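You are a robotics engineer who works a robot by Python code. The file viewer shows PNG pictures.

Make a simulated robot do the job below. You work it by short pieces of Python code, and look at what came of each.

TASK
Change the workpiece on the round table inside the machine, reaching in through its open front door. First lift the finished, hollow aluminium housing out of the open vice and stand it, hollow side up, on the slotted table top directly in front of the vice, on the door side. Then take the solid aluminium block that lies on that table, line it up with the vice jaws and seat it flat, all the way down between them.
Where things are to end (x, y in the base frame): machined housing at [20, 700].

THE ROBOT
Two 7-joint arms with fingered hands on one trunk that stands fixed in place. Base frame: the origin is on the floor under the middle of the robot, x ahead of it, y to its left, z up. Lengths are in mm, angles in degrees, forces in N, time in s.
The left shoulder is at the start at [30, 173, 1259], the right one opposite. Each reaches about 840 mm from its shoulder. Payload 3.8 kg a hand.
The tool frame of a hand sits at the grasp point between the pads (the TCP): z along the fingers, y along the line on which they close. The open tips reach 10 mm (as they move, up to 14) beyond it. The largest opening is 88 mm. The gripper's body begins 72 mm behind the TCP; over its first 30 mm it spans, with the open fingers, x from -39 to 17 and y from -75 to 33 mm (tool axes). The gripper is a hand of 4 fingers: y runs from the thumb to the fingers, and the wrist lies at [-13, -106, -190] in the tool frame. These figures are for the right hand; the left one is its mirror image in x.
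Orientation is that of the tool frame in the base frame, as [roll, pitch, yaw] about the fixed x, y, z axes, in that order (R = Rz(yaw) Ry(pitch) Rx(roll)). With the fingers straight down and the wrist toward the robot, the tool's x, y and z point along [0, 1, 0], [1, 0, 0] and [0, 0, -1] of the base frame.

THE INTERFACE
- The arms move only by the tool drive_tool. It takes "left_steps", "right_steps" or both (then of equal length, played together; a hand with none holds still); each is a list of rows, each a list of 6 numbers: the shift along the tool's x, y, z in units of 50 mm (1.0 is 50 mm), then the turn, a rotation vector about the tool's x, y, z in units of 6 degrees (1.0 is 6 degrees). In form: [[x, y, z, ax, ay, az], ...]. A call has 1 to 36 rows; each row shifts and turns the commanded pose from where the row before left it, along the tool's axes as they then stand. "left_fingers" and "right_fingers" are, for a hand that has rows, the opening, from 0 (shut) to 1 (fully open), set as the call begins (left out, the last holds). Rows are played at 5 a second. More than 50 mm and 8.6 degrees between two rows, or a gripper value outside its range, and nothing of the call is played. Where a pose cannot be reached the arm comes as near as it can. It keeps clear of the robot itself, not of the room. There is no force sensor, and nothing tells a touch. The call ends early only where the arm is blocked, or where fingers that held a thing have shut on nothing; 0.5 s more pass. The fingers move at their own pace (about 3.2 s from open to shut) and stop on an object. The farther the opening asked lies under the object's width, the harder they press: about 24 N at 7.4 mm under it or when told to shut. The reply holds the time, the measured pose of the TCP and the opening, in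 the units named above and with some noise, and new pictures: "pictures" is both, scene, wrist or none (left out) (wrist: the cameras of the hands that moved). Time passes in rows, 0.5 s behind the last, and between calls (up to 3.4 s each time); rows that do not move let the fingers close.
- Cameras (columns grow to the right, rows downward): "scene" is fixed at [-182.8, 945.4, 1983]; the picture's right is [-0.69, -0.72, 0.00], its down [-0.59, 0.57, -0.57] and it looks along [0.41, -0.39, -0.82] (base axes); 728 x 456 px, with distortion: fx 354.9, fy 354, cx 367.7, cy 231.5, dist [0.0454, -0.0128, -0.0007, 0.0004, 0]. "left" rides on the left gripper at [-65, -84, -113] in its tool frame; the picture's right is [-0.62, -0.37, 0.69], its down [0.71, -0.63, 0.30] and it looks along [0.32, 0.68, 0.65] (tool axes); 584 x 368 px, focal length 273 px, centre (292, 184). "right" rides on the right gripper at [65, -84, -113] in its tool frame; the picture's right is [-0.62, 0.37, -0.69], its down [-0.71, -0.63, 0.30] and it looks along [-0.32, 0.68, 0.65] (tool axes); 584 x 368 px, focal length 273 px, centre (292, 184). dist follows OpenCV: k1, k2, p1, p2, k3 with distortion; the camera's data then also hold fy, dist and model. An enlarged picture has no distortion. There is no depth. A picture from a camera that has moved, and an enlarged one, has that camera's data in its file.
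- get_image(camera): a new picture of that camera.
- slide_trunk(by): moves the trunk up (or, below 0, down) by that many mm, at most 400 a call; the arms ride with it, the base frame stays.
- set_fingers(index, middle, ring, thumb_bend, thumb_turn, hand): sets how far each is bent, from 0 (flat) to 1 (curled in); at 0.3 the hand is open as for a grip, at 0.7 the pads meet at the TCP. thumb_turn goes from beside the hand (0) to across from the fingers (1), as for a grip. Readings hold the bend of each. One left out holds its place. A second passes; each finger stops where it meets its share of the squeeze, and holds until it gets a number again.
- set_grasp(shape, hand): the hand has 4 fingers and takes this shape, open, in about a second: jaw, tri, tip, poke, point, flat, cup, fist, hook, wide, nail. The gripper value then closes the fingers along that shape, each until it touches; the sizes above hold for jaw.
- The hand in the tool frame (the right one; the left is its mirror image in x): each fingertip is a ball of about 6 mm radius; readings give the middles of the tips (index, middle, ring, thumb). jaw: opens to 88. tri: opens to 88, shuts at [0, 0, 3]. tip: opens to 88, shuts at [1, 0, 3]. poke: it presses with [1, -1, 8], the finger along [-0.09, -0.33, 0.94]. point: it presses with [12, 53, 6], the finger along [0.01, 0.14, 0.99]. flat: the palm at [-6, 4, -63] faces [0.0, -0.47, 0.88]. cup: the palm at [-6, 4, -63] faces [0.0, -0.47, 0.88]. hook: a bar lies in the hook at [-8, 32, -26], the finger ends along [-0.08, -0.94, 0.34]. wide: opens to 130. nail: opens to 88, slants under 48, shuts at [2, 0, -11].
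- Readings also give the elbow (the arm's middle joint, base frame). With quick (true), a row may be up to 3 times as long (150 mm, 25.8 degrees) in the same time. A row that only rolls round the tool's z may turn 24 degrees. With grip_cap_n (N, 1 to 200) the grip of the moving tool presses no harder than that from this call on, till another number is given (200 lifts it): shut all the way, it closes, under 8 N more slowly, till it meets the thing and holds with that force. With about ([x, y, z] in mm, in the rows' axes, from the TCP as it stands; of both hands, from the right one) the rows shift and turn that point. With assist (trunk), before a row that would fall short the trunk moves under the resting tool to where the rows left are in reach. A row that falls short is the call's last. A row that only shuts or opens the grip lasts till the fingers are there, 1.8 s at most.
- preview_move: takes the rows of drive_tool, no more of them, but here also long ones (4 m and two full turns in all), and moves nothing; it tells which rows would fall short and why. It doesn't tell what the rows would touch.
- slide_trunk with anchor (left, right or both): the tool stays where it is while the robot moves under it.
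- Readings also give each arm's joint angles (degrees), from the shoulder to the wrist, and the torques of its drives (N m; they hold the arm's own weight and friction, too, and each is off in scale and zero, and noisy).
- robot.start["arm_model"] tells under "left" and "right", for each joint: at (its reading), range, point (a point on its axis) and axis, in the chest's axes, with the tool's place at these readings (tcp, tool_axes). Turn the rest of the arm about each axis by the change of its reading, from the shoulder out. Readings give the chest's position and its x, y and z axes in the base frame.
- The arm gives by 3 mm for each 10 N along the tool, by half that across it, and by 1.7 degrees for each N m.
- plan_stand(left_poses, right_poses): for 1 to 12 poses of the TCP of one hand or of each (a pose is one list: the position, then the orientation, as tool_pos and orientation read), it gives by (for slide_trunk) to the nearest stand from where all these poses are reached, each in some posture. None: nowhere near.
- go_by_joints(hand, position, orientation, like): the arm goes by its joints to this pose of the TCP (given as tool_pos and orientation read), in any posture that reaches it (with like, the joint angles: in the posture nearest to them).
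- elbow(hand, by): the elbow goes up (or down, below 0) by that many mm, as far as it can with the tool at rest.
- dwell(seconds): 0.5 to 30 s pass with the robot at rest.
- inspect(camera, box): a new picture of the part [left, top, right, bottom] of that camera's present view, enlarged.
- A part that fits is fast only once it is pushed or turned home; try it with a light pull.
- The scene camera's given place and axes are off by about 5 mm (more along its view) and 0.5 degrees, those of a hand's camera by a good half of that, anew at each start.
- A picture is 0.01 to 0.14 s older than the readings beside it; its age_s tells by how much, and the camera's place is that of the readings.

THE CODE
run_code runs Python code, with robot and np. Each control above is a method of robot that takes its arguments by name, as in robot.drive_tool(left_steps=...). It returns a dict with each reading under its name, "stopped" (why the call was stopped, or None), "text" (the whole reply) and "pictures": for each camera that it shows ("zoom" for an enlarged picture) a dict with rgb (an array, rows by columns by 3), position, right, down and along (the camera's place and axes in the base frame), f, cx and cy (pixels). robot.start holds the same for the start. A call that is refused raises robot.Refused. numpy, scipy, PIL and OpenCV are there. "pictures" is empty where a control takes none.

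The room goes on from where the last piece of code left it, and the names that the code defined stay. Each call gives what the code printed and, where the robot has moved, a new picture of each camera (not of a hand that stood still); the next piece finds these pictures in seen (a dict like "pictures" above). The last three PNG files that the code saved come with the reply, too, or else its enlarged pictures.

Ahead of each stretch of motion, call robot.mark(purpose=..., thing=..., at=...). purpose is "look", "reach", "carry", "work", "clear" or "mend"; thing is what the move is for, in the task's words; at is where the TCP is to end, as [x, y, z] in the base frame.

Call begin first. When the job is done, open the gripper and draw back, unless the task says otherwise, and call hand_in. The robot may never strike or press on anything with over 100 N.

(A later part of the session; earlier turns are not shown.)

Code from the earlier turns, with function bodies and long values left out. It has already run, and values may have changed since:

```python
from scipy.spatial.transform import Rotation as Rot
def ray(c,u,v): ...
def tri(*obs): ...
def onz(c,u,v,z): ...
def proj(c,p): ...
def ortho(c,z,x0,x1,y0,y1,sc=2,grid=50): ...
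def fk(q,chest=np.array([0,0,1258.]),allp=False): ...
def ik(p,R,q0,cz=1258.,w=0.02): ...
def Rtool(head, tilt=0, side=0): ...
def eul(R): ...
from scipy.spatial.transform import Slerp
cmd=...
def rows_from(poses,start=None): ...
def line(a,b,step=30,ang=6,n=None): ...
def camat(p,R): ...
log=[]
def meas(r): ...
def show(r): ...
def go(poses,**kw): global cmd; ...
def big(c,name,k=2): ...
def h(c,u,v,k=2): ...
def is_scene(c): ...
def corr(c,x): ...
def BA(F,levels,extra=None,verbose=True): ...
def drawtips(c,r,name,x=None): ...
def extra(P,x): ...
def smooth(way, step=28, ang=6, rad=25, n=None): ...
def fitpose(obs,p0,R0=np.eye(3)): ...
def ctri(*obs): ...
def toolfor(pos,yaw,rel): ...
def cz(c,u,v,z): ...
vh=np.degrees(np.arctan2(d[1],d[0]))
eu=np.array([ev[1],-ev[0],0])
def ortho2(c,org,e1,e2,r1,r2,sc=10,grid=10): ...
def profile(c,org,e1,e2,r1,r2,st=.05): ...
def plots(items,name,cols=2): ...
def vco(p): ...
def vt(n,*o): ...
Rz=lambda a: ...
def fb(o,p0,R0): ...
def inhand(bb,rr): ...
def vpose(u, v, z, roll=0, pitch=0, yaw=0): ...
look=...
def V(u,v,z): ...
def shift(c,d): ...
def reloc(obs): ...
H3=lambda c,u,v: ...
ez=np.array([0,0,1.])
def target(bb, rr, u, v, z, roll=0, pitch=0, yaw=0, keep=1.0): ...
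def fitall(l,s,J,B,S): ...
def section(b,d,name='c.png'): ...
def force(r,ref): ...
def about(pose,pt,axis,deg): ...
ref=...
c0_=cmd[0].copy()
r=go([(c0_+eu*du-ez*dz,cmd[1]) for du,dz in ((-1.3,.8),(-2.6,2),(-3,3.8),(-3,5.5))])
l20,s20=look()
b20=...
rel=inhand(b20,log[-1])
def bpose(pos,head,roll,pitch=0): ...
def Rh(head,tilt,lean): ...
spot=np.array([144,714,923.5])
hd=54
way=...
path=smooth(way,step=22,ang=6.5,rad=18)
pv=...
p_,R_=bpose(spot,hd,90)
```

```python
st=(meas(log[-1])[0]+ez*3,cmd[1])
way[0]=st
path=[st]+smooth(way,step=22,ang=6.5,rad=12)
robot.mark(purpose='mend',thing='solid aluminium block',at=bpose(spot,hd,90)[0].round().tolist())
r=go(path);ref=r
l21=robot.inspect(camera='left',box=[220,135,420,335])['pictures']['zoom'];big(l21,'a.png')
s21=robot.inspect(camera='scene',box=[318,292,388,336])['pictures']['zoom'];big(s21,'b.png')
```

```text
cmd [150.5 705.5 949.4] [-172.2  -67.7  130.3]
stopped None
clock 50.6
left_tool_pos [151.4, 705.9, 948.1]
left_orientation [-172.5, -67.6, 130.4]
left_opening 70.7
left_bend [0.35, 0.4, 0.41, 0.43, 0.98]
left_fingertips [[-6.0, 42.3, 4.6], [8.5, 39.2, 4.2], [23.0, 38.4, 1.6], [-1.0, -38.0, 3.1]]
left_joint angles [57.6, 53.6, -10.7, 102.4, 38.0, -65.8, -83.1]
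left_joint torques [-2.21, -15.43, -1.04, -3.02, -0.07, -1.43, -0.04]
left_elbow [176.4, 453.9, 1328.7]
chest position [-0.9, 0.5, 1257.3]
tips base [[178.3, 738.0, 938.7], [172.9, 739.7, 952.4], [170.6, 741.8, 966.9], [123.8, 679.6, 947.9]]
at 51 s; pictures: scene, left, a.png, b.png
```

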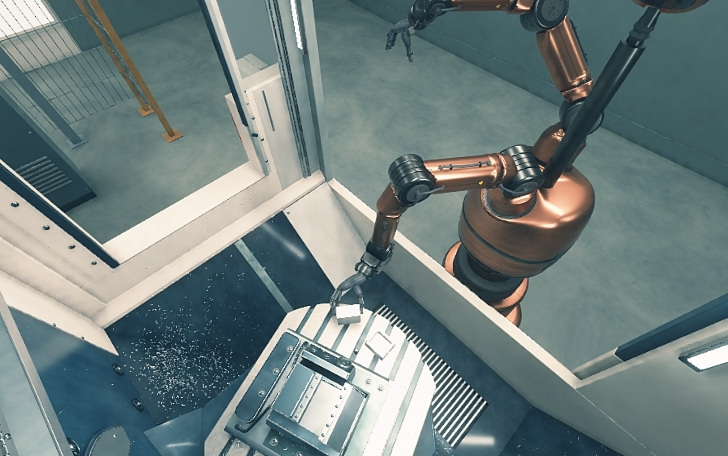

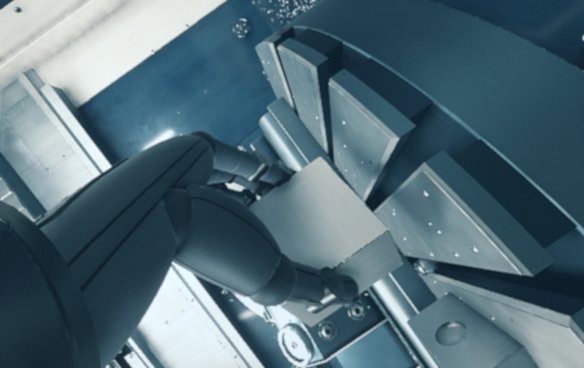

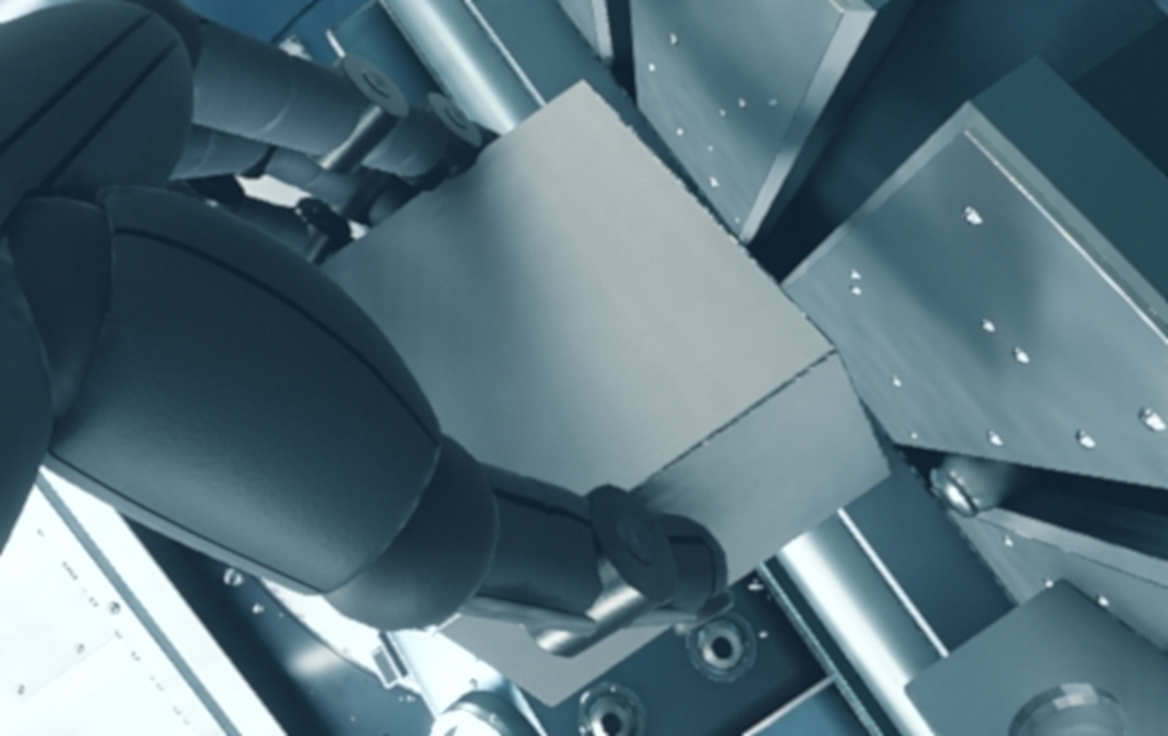

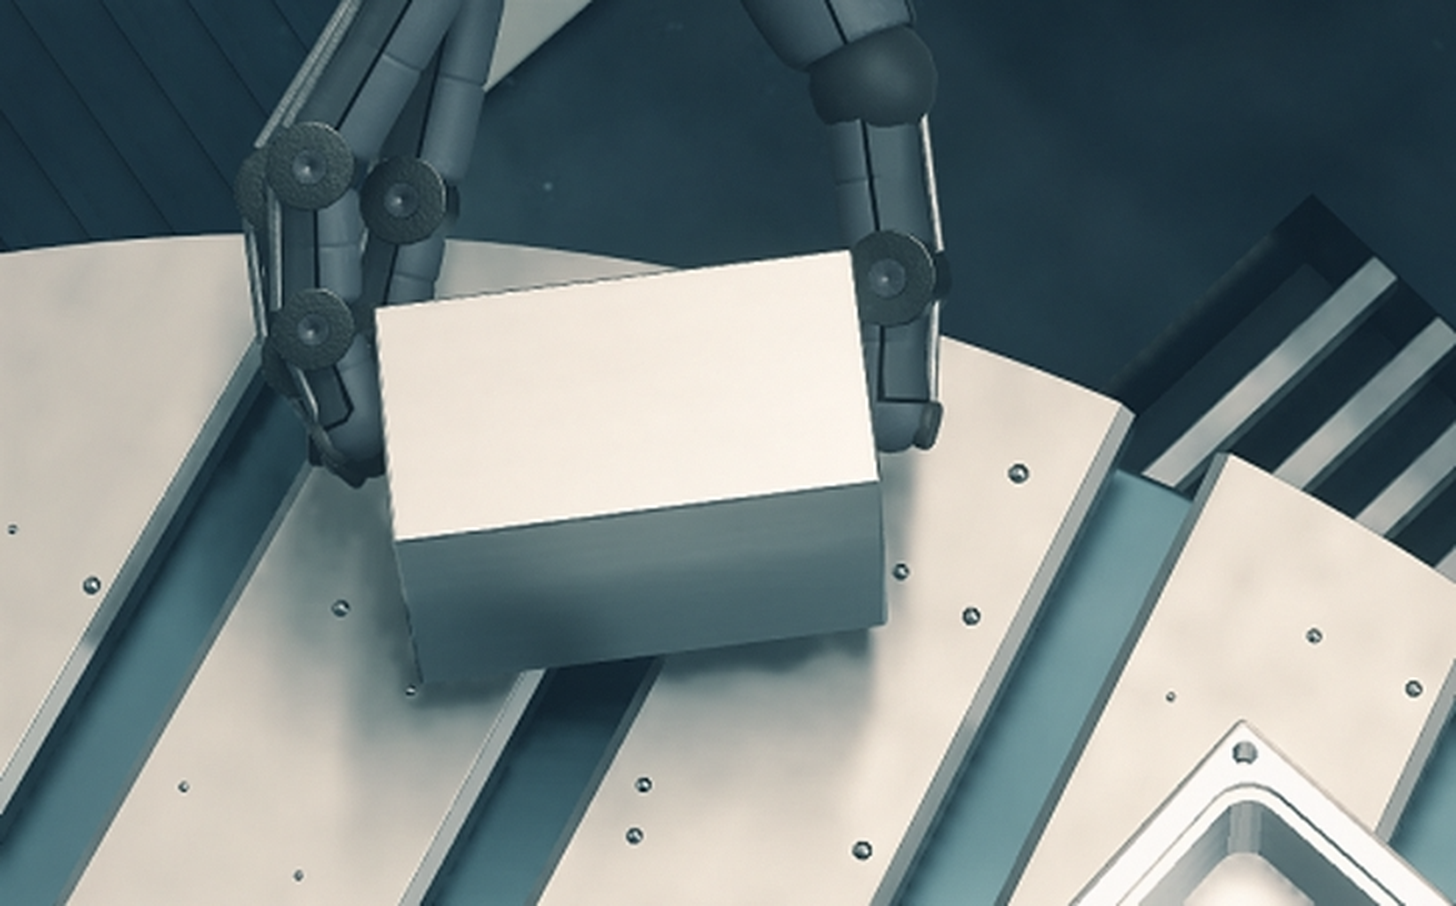

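```python
Rs=lambda head:Rz(head-90)@Rot.from_euler('y',90,degrees=True).as_matrix()
b21=fb([('A',h(l21,584,79)),('B',h(l21,834,349)),('C',h(l21,437,629)),('Bb',h(l21,891,474)),('Cb',h(l21,555,707)),('C',h(s21,851,250)),('D',h(s21,374,310)),('Cb',h(s21,878,480)),('Db',h(s21,396,541)),('Bb',h(s21,886,624)),('Ab',h(s21,421,684))],spot,Rs(hd))
Ry90=Rot.from_euler('y',-90,degrees=True).as_matrix()
print('standing frame',eul(b21[1]@Ry90));rel=inhand(b21,log[-1])
t=bpose([b21[0][0],b21[0][1],922.7],hd,90);t=(t[0]+(cmd[0]-meas(log[-1])[0])*[1,1,0],t[1])
print(t[0],eul(t[1]))
if np.abs(eul(b21[1]@Ry90)[:2]).max()<8:
    sl=Slerp([0,1],Rot.from_matrix([cmd[1],t[1]]));c0_=cmd[0].copy()
    r=go([(c0_+(t[0]-c0_)*f,sl(min(1,f*1.3)).as_matrix()) for f in (.25,.55,.78,.92,1)]);force(r,ref)
l22=robot.inspect(camera='left',box=[220,135,420,335])['pictures']['zoom'];big(l22,'a.png')
s22=robot.inspect(camera='scene',box=[318,292,388,336])['pictures']['zoom'];big(s22,'b.png')
```

```text
fit [140.5 717.4 949. ] [40.9 89.4  4.9] [ 0.1  1.9  1.7  0.2  0.3  0.4  0.6 -0.4  0.   0.6 -0.3 -1.8 -1.7 -1.4
  1.3  0.7 -2.   1.7 -0.3 -0.8 -0.9 -0.4]
standing frame [  0.3626946   -0.41875443 -35.9920959 ]
tips in block [[10.7, 38.8, 18.4], [-3.1, 37.1, 13.1], [-17.5, 37.5, 10.1], [0.9, -40.5, 8.6]] [172.9  21.3 174.1]
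[150.5158714  705.48358238 921.68754303] [-171.30018522  -67.9172901   129.2802147 ]
cmd [150.5 705.5 921.7] [-171.3  -67.9  129.3]
stopped None
clock 51.8
left_tool_pos [150.4, 707.1, 926.4]
left_orientation [-173.3, -68.5, 131.3]
left_opening 70.8
left_bend [0.35, 0.4, 0.4, 0.43, 1.0]
left_fingertips [[-4.8, 42.2, 3.2], [9.8, 39.1, 4.1], [23.0, 38.4, 1.6], [0.4, -38.6, 3.3]]
left_joint angles [58.0, 58.2, -11.2, 98.6, 38.1, -66.7, -82.2]
left_joint torques [-1.62, -9.91, -0.12, -0.71, 0.15, 0.58, 0.09]
left_elbow [177.8, 456.8, 1304.3]
chest position [1.1, -0.8, 1258.2]
tips base [[177.8, 738.9, 919.0], [171.5, 741.1, 932.4], [169.6, 742.7, 945.6], [122.0, 680.8, 927.2]]
ext force u,v,z [ 0.6 -0.2 10.2]
at 52 s; pictures: scene, left, a.png, b.png
```

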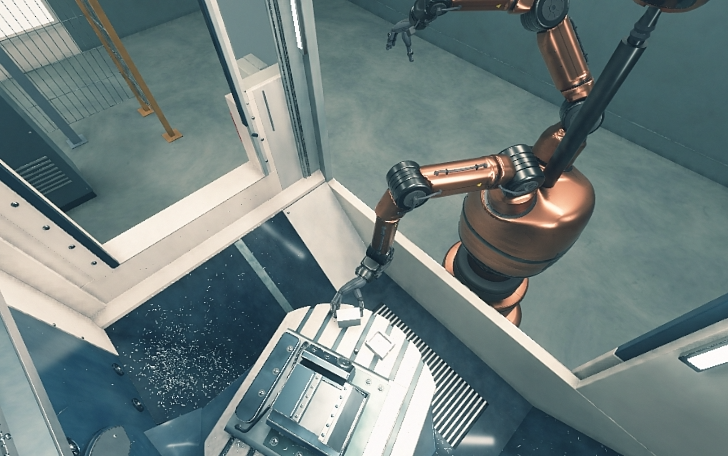

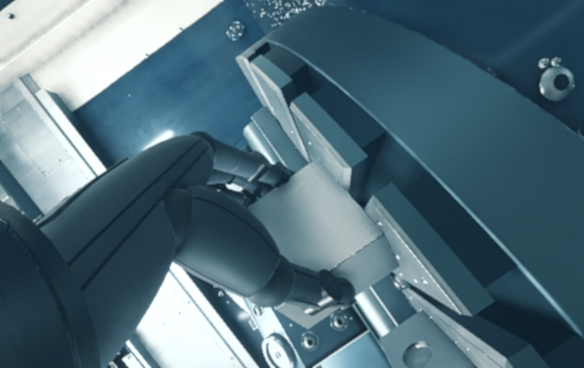

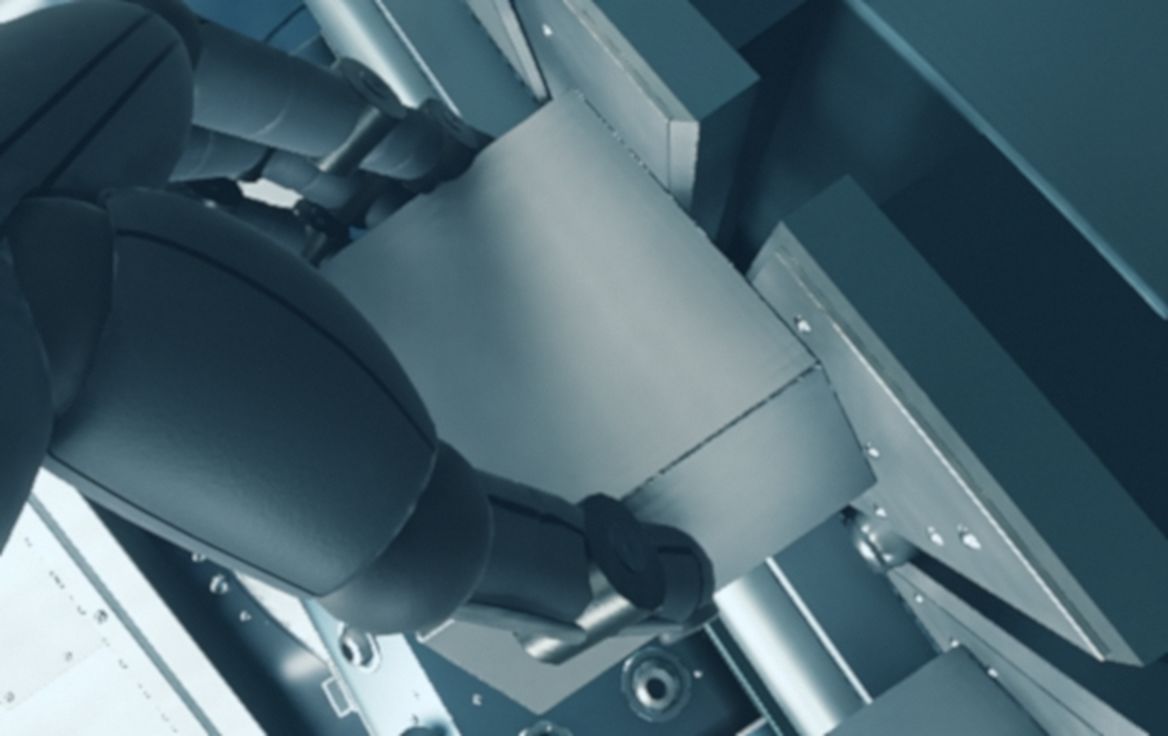

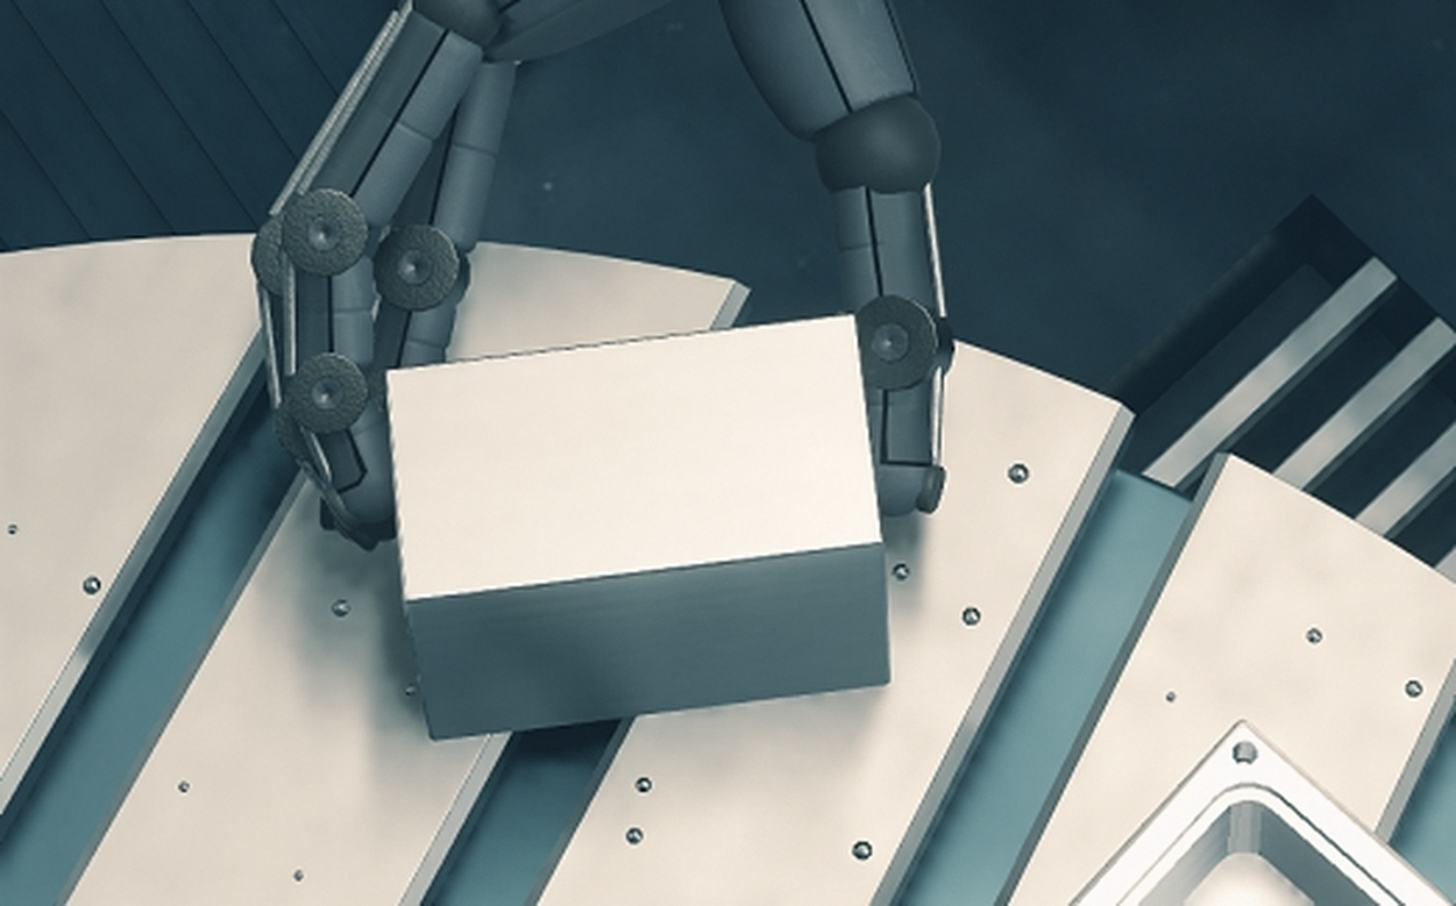

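```python
b22=fb([('A',h(l22,576,89)),('B',h(l22,819,364)),('C',h(l22,418,639)),('Bb',h(l22,877,483)),('Cb',h(l22,539,713)),('C',h(s22,855,314)),('D',h(s22,386,371)),('Cb',h(s22,881,541)),('Db',h(s22,406,601)),('Bb',h(s22,890,683)),('Ab',h(s22,430,741))],spot,Rs(hd))
print(eul(b22[1]@Ry90))
pc=b22[0];Rk=Rz(eul(b22[1]@Ry90)[2])
Rrel=Rot.from_euler('xyz',[173.5,20,175.5],degrees=True).as_matrix()
tc=np.array([(-4.7,41,4.7),(8.5,39.2,4.2),(23,38.4,1.6),(-.5,-38.5,3.1)]);to=np.array([[-4.8,48.1,2.1],[9.9,49.6,3.1],[23.3,49.9,0],[-.2,-50.3,1]])
q=tc@Rrel.T;off=np.array([-0.7-q[1,0],-(q[1:3,1].mean()+q[3,1])/2-.5,30-13-q[1,2]]);print(off,(q+off).round(1))
G=(pc+Rk@off,Rk@Rrel)
st=(meas(log[-1])[0],meas(log[-1])[1])
sl=Slerp([0,1],Rot.from_matrix([st[1],G[1]]))
path=smooth([st,(pc+Rk@[18,1,15],sl(.3).as_matrix()),(pc+Rk@[15,1,25],sl(.7).as_matrix()),G],ang=7.5,rad=20)
for p,R in [st]+path: print(((p+to@R.T-pc)@Rk).round().tolist(),((p+R@[-8,36,-33]-pc)@Rk).round())
Rv=Rz(vh-90)
print(robot.preview_move(left_steps=rows_from([st]+path+[(G[0]+[-30,40,190],Rz(20)@G[1]),(V(0,-10,1115)+Rv@off,Rv@Rrel),(V(0,0,1073)+Rv@off,Rv@Rrel)]))['text'])
```

```text
fit [140.  718.8 928.7] [73.5 89.5 37.8] [ 0.4  2.4  2.5  0.7  3.1  2.9  3.   2.   3.1  4.1 -3.2 -3.5 -4.8 -0.9
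 -0.6 -1.1 -3.5  1.2 -3.1 -3.  -2.7 -0.7]
[  0.50373771  -0.1495564  -35.64298637]
[ 4.25984234 -1.46978015 19.65856221] [[ 11.9  39.3  21.2]
 [ -0.7  38.5  17. ]
 [-15.2  38.5  14.4]
 [  4.3 -39.5  12.8]]
[[21.0, 44.0, -10.0], [15.0, 47.0, 4.0], [13.0, 48.0, 17.0], [8.0, -53.0, -1.0]] [53. 28.  1.]
[[22.0, 45.0, -7.0], [15.0, 47.0, 6.0], [12.0, 49.0, 19.0], [9.0, -53.0, 1.0]] [53. 29.  5.]
[[23.0, 46.0, -2.0], [15.0, 48.0, 10.0], [11.0, 50.0, 23.0], [9.0, -52.0, 4.0]] [53. 30. 13.]
[[24.0, 47.0, 3.0], [15.0, 50.0, 14.0], [9.0, 51.0, 27.0], [10.0, -50.0, 8.0]] [52. 31. 22.]
[[25.0, 48.0, 9.0], [15.0, 51.0, 18.0], [7.0, 52.0, 30.0], [11.0, -49.0, 12.0]] [51. 33. 31.]
[[26.0, 49.0, 13.0], [14.0, 51.0, 21.0], [5.0, 52.0, 32.0], [11.0, -49.0, 14.0]] [48. 33. 39.]
[[26.0, 49.0, 16.0], [13.0, 51.0, 23.0], [3.0, 52.0, 32.0], [11.0, -49.0, 16.0]] [44. 33. 44.]
[[25.0, 49.0, 19.0], [11.0, 51.0, 24.0], [0.0, 52.0, 32.0], [11.0, -49.0, 17.0]] [40. 33. 50.]
[[25.0, 49.0, 22.0], [10.0, 51.0, 25.0], [-2.0, 52.0, 32.0], [11.0, -49.0, 18.0]] [36. 33. 54.]
[[24.0, 49.0, 25.0], [9.0, 51.0, 26.0], [-4.0, 52.0, 31.0], [10.0, -49.0, 19.0]] [30. 33. 58.]
[[21.0, 48.0, 26.0], [7.0, 51.0, 25.0], [-7.0, 52.0, 28.0], [9.0, -49.0, 19.0]] [24. 33. 60.]
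[[18.0, 47.0, 25.0], [4.0, 50.0, 23.0], [-10.0, 51.0, 24.0], [7.0, -50.0, 17.0]] [16. 32. 59.]
[[14.0, 47.0, 25.0], [0.0, 49.0, 21.0], [-13.0, 50.0, 20.0], [5.0, -51.0, 15.0]] [ 8. 31. 58.]
[[12.0, 46.0, 25.0], [-1.0, 49.0, 19.0], [-15.0, 50.0, 18.0], [3.0, -51.0, 14.0]] [ 4. 31. 57.]
[[11.0, 46.0, 24.0], [-2.0, 49.0, 19.0], [-16.0, 50.0, 17.0], [3.0, -51.0, 13.0]] [ 2. 31. 57.]
every row is in reach
left fingertips at the last pose, as now bent (base frame): [[-15.0, 975.0, 1096.0], [-27.0, 968.0, 1090.0], [-40.0, 963.0, 1088.0], [4.0, 897.0, 1086.0]]
at 52 s; pictures: scene
```

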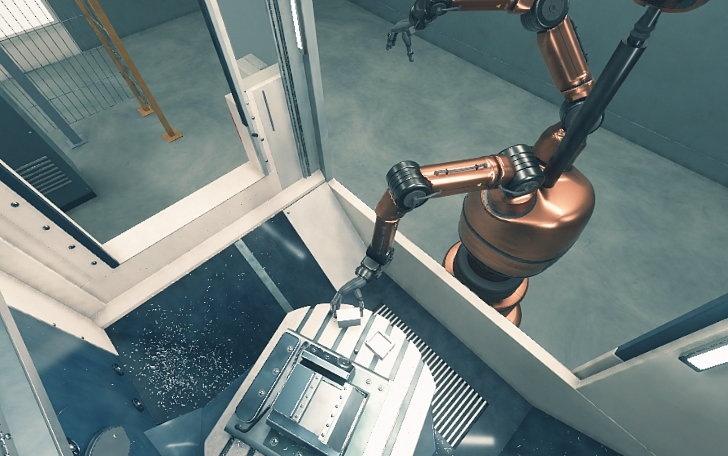

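```python
top=np.array([cz(*h(s22,*uv),952.8) for uv in [(855,314),(386,371),(406,601),(881,541)]]);print(top,[np.linalg.norm(top[i]-top[(i+1)%4]).round(1) for i in range(4)],cz(*h(s22,890,683),892.8),cz(*h(s22,430,741),892.8))
pc=np.r_[top.mean(0)[:2],923.8];print(pc)
G=(pc+Rk@off,Rk@Rrel)
sl=Slerp([0,1],Rot.from_matrix([cmd[1],G[1]]))
st=(cmd[0]+ez*3.5,cmd[1])
path=smooth([st,(pc+Rk@[19,1,19],sl(.3).as_matrix()),(pc+Rk@[15,1,28],sl(.7).as_matrix()),G],ang=7.5,rad=20)
robot.mark(purpose='reach',thing='solid aluminium block',at=G[0].round().tolist())
r=go([st]*3,left_fingers=1.0)
if r['left_opening']>78: r=go(path)
l23=robot.inspect(camera='left',box=[220,135,420,335])['pictures']['zoom'];big(l23,'a.png')
s23=robot.inspect(camera='scene',box=[318,292,388,336])['pictures']['zoom'];big(s23,'b.png')
```

```text
[[134.1 678.8 952.8]
 [175.3 734.5 952.8]
 [147.  755.2 952.8]
 [106.2 699.6 952.8]] [np.float64(69.3), np.float64(35.1), np.float64(69.0), np.float64(34.8)] [105.7 699.8 892.8] [147.2 756.1 892.8]
[140.65  717.025 923.8  ]
cmd [150.5 705.5 925.2] [-171.3  -67.9  129.3]
stopped None
clock 52.9
left_tool_pos [150.1, 707.6, 922.7]
left_orientation [-171.4, -68.0, 129.6]
left_opening 85.1
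left_bend [0.31, 0.3, 0.31, 0.32, 0.98]
left_fingertips [[-4.8, 47.7, 2.8], [9.8, 50.2, 2.7], [23.6, 49.0, 1.5], [1.3, -50.9, 1.1]]
left_joint angles [57.9, 58.1, -11.2, 98.8, 38.2, -66.1, -82.6]
left_joint torques [-2.0, -13.45, -0.58, -2.19, 0.02, -0.69, 0.07]
left_elbow [177.9, 457.6, 1306.4]
chest position [0.1, -0.2, 1258.2]
tips base [[181.4, 743.1, 914.5], [179.7, 749.1, 928.0], [176.4, 751.4, 941.3], [114.7, 671.1, 926.3]]
cmd [143.3 713.3 943.5] [173.5  20.  139.9]
stopped None
clock 56.6
left_tool_pos [142.0, 714.1, 944.4]
left_orientation [173.3, 19.9, 140.1]
left_opening 82.6
left_bend [0.3, 0.3, 0.3, 0.34, 0.97]
left_fingertips [[-5.6, 48.9, 1.6], [8.8, 49.3, 3.0], [23.2, 50.5, 0.9], [-0.7, -50.0, 1.2]]
left_joint angles [128.3, 68.6, 66.4, 82.5, -24.3, 16.2, -37.6]
left_joint torques [1.18, -12.92, 5.36, -1.5, 0.2, -0.23, 0.01]
left_elbow [-132.6, 453.6, 1269.4]
chest position [-0.1, -0.2, 1258.2]
tips base [[176.2, 749.0, 950.2], [166.6, 757.8, 944.0], [156.2, 767.7, 941.2], [112.6, 674.2, 938.0]]
at 57 s; pictures: scene, left, a.png, b.png
```

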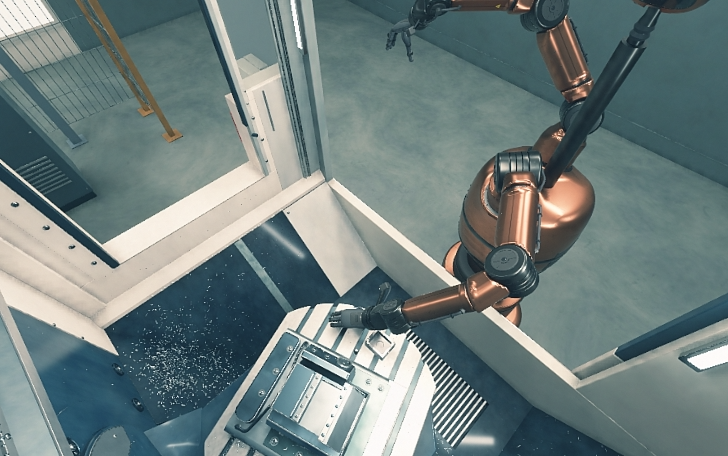

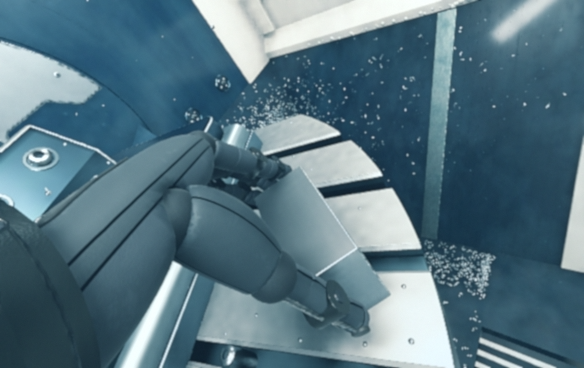

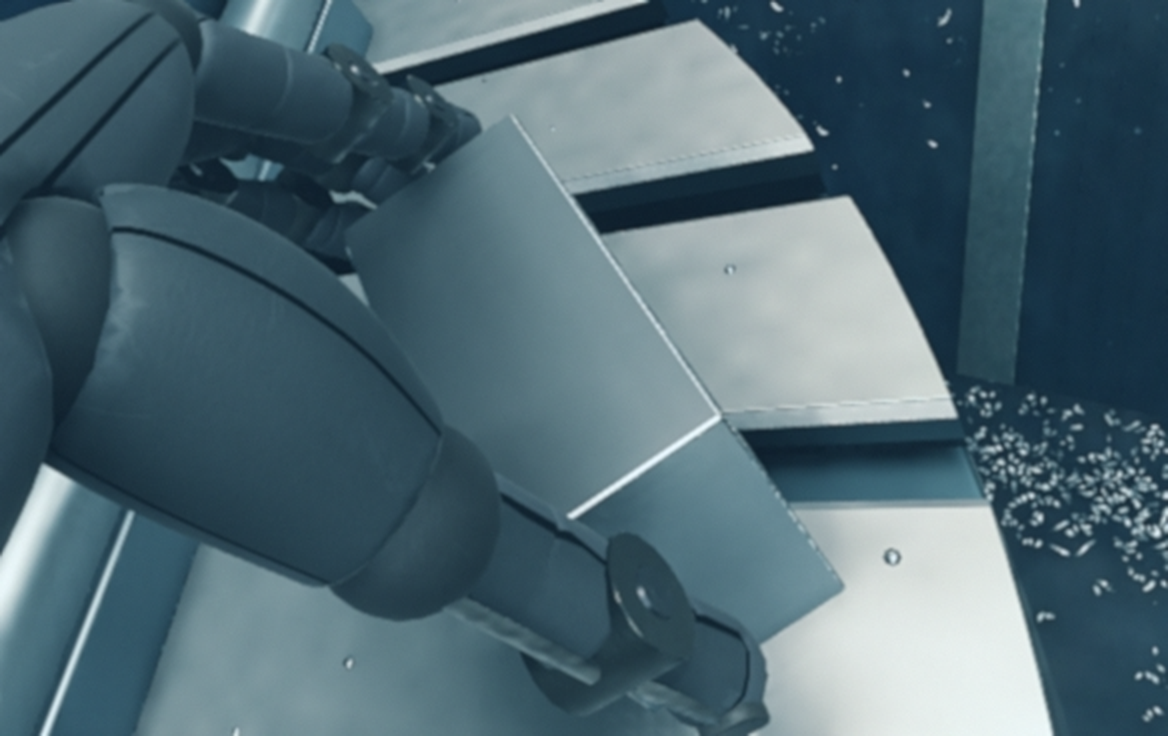

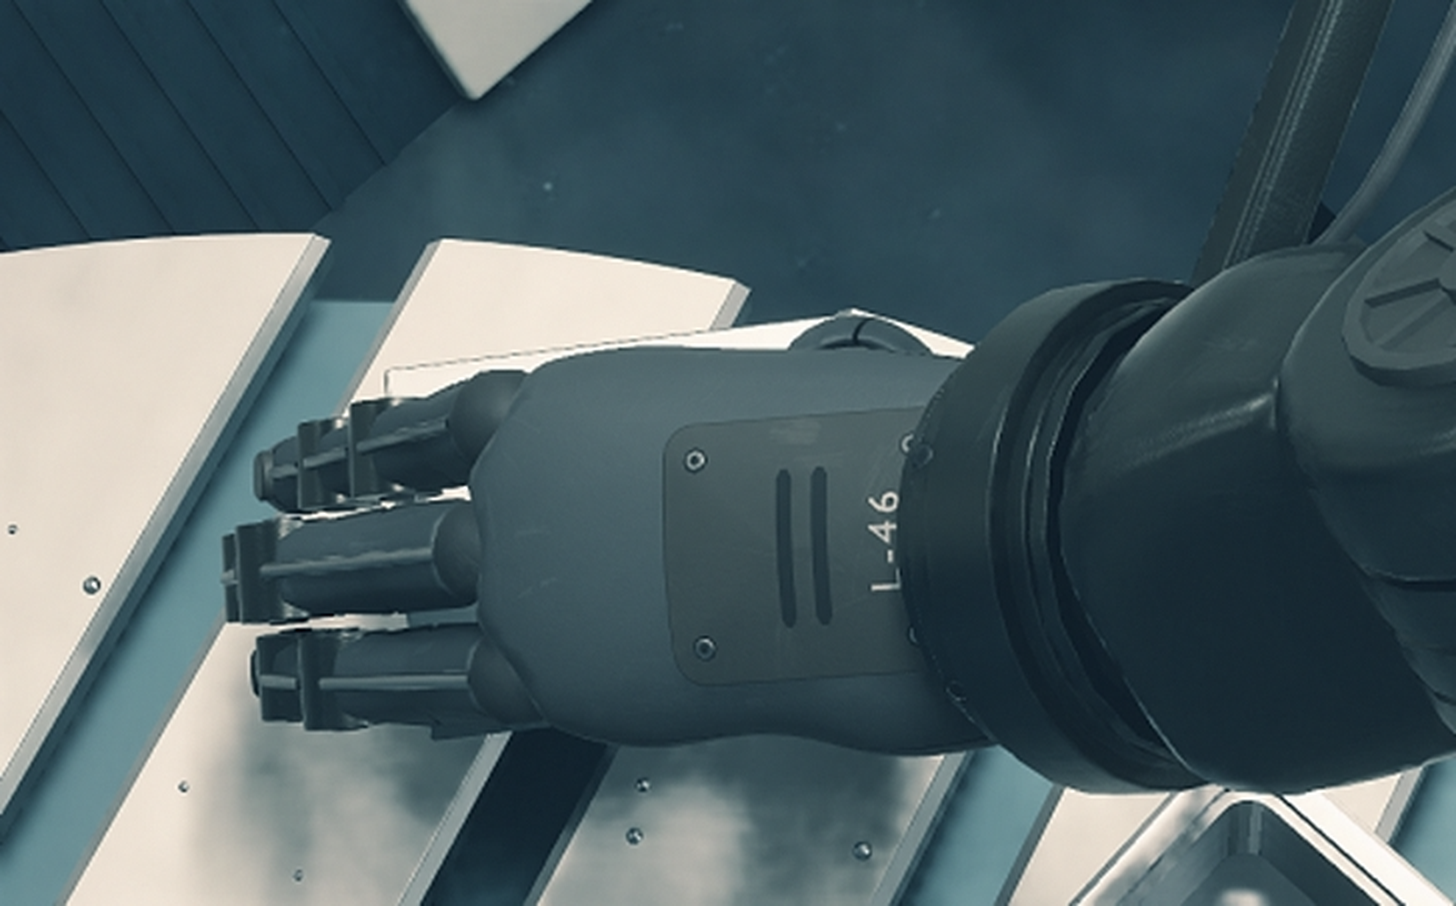

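```python
b23=fb([('D',h(l23,512,115)),('C',h(l23,719,415)),('Db',h(l23,345,235)),('B',h(l23,845,587)),('D',h(s23,385,370))],pc,Rs(hd))
print(eul(b23[1]@Ry90))
p,R=meas(log[-1]);print(((p+tc@R.T-b23[0])@Rk).round(1))
q=(p+tc@R.T-b23[0])@Rk
dlt=Rk@np.array([-0.4-q[1,0],-.5-(q[1:3,1].mean()+q[3,1])/2,17-q[1,2]]);print(dlt)
G2=(cmd[0]+dlt,cmd[1])
T=(V(0,-3,1117)+Rv@off,Rv@Rrel);sl=Slerp([0,1],Rot.from_matrix([G2[1],T[1]]))
path=smooth([G2,(G2[0]+[-3,5,60],sl(.08).as_matrix()),([108,750,1125],sl(.4).as_matrix()),([55,830,1162],sl(.75).as_matrix()),(T[0]+[8,-22,14],sl(.98).as_matrix()),T],step=20,ang=5,rad=30)
print(len(path),robot.preview_move(left_steps=rows_from([G2]+path+[(V(0,0,1070)+Rv@off,Rv@Rrel)]))['text'])
```

```text
fit [141.3 717.1 920.8] [-41.7  89.1 -78.6] [ 0.2 -1.6  0.5  1.  -0.9 -1.4  1.5  1.  -1.3  1.6]
[ -0.61635337  -0.69250481 -36.96519275]
[[  9.8  38.8  25.3]
 [ -2.9  37.9  21.1]
 [-17.4  37.9  18.5]
 [  2.6 -40.   16.6]]
[ 2.30668182 -0.99289511 -4.05534713]
23 every row is in reach
left fingertips at the last pose, as now bent (base frame): [[-17.0, 981.0, 1095.0], [-30.0, 978.0, 1089.0], [-44.0, 975.0, 1086.0], [8.0, 886.0, 1083.0]]
at 57 s; pictures: scene
```

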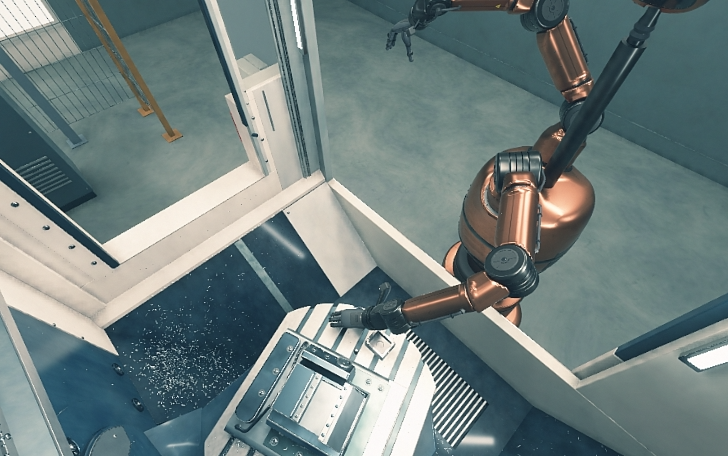

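```python
r=go([G2]*8,left_fingers=0.0)
l24=robot.inspect(camera='left',box=[220,135,420,335])['pictures']['zoom'];big(l24,'a.png')
if 65<r['left_opening']<75:
    robot.mark(purpose='carry',thing='solid aluminium block',at=(V(0,0,1072)+Rv@off).round().tolist())
    r=go(smooth([cmd,(cmd[0]+[-1,2,28],Rz(2)@cmd[1])],n=4))
    l25=robot.inspect(camera='left',box=[220,135,420,335])['pictures']['zoom'];big(l25,'b.png')
```

```text
cmd [145.6 712.4 939.4] [173.5  20.  139.9]
stopped None
clock 58.4
left_tool_pos [145.9, 711.8, 939.8]
left_orientation [173.4, 19.9, 140.0]
left_opening 70.6
left_bend [0.36, 0.42, 0.42, 0.4, 0.98]
left_fingertips [[-4.4, 42.2, 4.7], [9.9, 37.1, 2.8], [22.8, 36.8, 0.2], [0.7, -40.6, 2.7]]
left_joint angles [127.8, 68.8, 65.9, 82.6, -24.4, 15.6, -37.5]
left_joint torques [0.96, -12.82, 5.8, -1.53, 0.21, -0.48, 0.0]
left_elbow [-129.3, 455.2, 1265.2]
chest position [-0.2, -0.4, 1258.2]
tips base [[176.3, 741.7, 941.5], [162.3, 746.6, 937.8], [151.9, 754.5, 935.8], [121.6, 680.0, 932.7]]
cmd [144.6 714.4 967.4] [173.5  20.  141.9]
stopped None
clock 59.6
left_tool_pos [144.4, 714.3, 966.6]
left_orientation [173.7, 19.9, 141.8]
left_opening 70.5
left_bend [0.36, 0.42, 0.42, 0.4, 0.99]
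left_fingertips [[-4.4, 42.2, 4.7], [9.9, 37.1, 2.8], [22.8, 36.8, 0.2], [0.7, -40.6, 2.7]]
left_joint angles [129.2, 64.2, 66.0, 85.6, -22.6, 14.6, -34.5]
left_joint torques [1.61, -14.47, 7.15, -2.13, 0.43, -0.45, 0.11]
left_elbow [-134.7, 452.0, 1289.7]
chest position [0.1, 0.2, 1258.2]
tips base [[173.9, 745.1, 968.1], [159.7, 749.5, 964.4], [149.2, 757.1, 962.4], [121.0, 681.7, 959.6]]
at 60 s; pictures: scene, left, a.png, b.png
```

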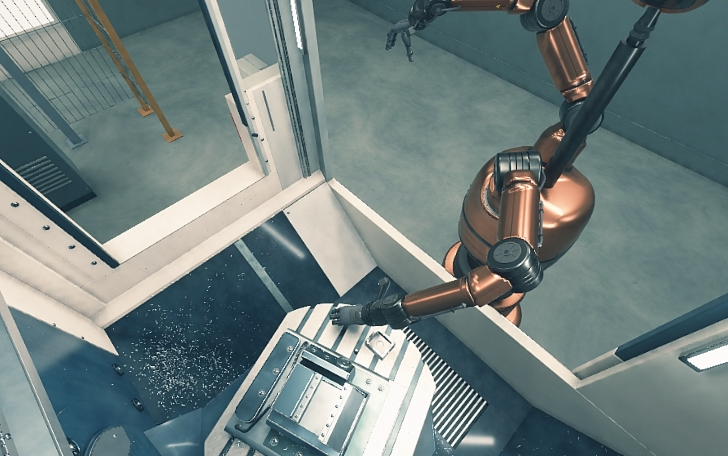

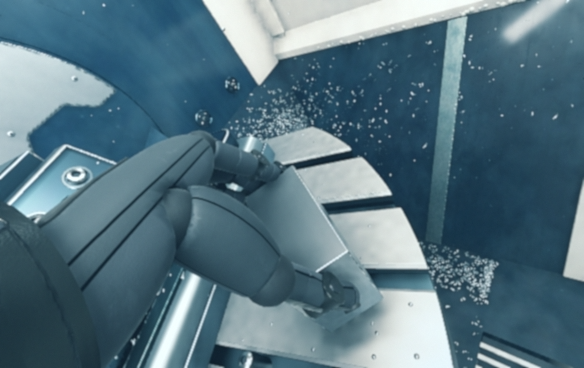

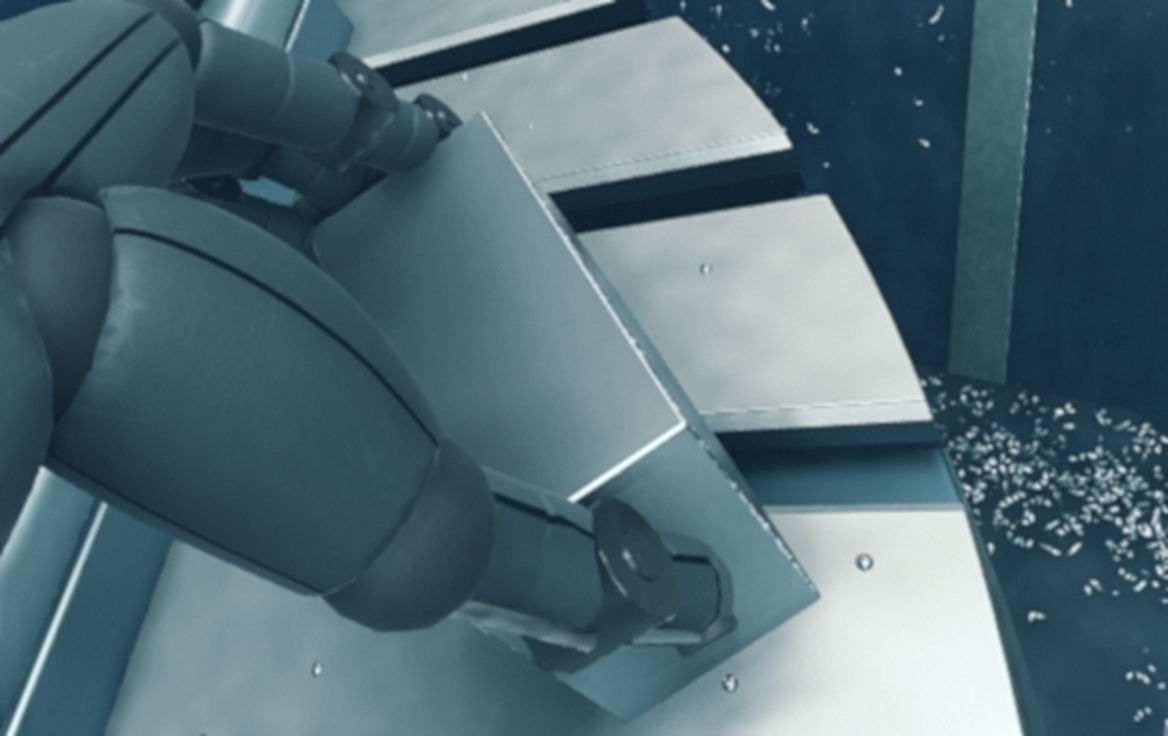

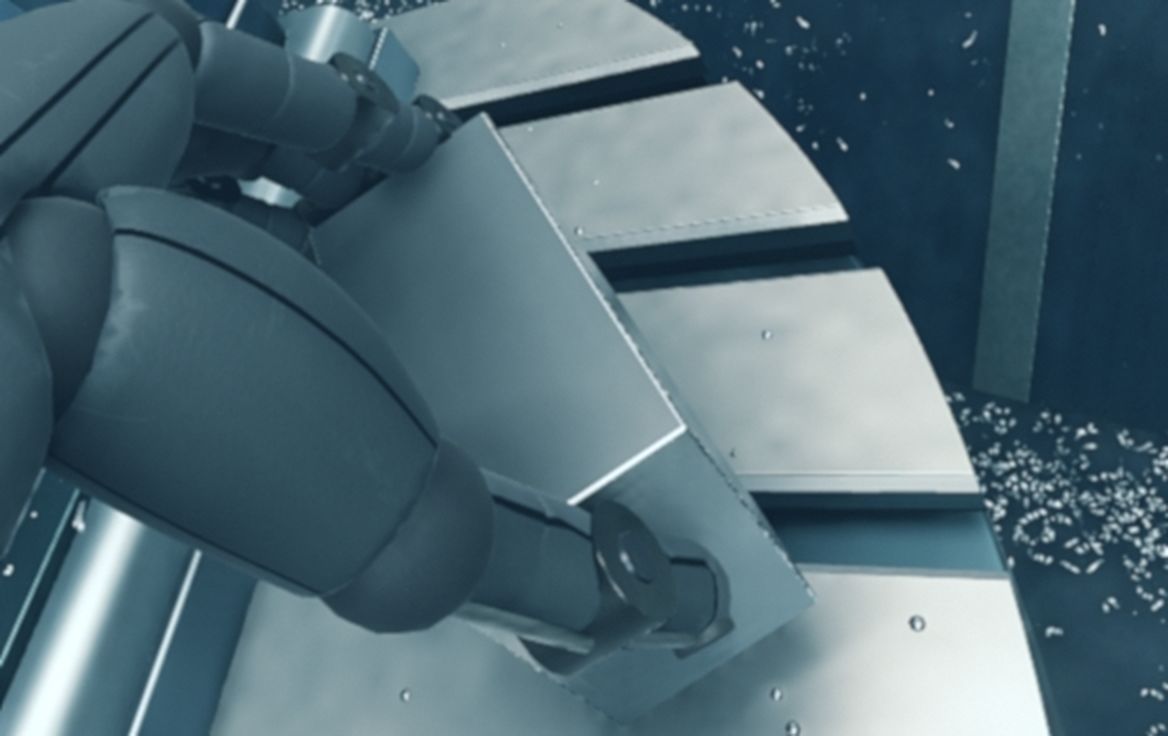

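```python
b25=fb([('D',h(l25,484,113)),('C',h(l25,686,426)),('Db',h(l25,312,229)),('B',h(l25,818,602)),('Bb',h(l25,622,725))],pc,Rs(hd))
print(eul(b25[1]@Ry90));rel=inhand(b25,log[-1])
T=bpose(V(0,-3,1110),vh,90);sl=Slerp([0,1],Rot.from_matrix([cmd[1],T[1]]))
path=smooth([cmd,([112,742,1115],sl(.36).as_matrix()),([58,822,1160],sl(.72).as_matrix()),(T[0]+[8,-22,19],sl(.99).as_matrix()),T],step=20,ang=5,rad=30)
print([(p+R@rel[0]).round().tolist() for p,R in path])
pv=robot.preview_move(left_steps=rows_from(path+[bpose(V(0,0,1069),vh,90)]))['text'];print(pv)
if pv.startswith('every'):
    r=go(path);ref=r
    l26,s26=look()
```

```text
fit [139.2 719.7 949.4] [-126.6   89.2 -162. ] [ 0.8 -0.9 -0.1 -0.1 -0.3  1.1 -0.2 -0.1 -0.1  0.1]
[ -0.62884636   0.46761615 -35.33248296]
tips in block [[-19.2, 40.6, 13.4], [-15.4, 36.0, -0.7], [-13.3, 36.1, -13.7], [-9.9, -41.6, 7.0]] [ 1.9 69.4  8.3]
[[137.0, 721.0, 959.0], [134.0, 724.0, 975.0], [129.0, 727.0, 993.0], [125.0, 731.0, 1012.0], [121.0, 734.0, 1031.0], [116.0, 737.0, 1050.0], [112.0, 740.0, 1068.0], [107.0, 746.0, 1085.0], [100.0, 754.0, 1099.0], [91.0, 766.0, 1109.0], [81.0, 780.0, 1118.0], [71.0, 794.0, 1126.0], [61.0, 808.0, 1134.0], [51.0, 823.0, 1138.0], [41.0, 839.0, 1139.0], [31.0, 855.0, 1138.0], [21.0, 871.0, 1135.0], [11.0, 887.0, 1132.0], [2.0, 903.0, 1127.0], [-6.0, 918.0, 1120.0], [-9.0, 927.0, 1113.0], [-11.0, 930.0, 1110.0]]
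every row is in reach
left fingertips at the last pose, as now bent (base frame): [[-14.0, 975.0, 1089.0], [-25.0, 966.0, 1084.0], [-38.0, 962.0, 1083.0], [9.0, 897.0, 1079.0]]
cmd [  -3.3  931.  1127.2] [ 173.    20.3 -163. ]
stopped None
clock 65.2
left_tool_pos [-2.6, 933.3, 1126.2]
left_orientation [173.0, 20.3, -163.0]
left_opening 69.9
left_bend [0.36, 0.42, 0.42, 0.41, 0.99]
left_fingertips [[-4.4, 42.2, 4.7], [9.9, 37.1, 2.8], [22.8, 36.8, 0.2], [0.7, -40.6, 2.7]]
left_joint angles [93.0, 54.2, -14.4, 28.1, 32.3, 33.0, 5.0]
left_joint torques [1.15, -19.74, -1.14, -7.05, 0.32, -1.0, 0.16]
left_elbow [8.3, 491.2, 1309.9]
chest position [-0.9, 1.0, 1257.2]
tips base [[-11.2, 975.1, 1128.2], [-22.9, 965.9, 1124.4], [-35.2, 961.6, 1122.3], [11.0, 895.7, 1118.8]]
at 65 s; pictures: scene, left, a.png, b.png
```

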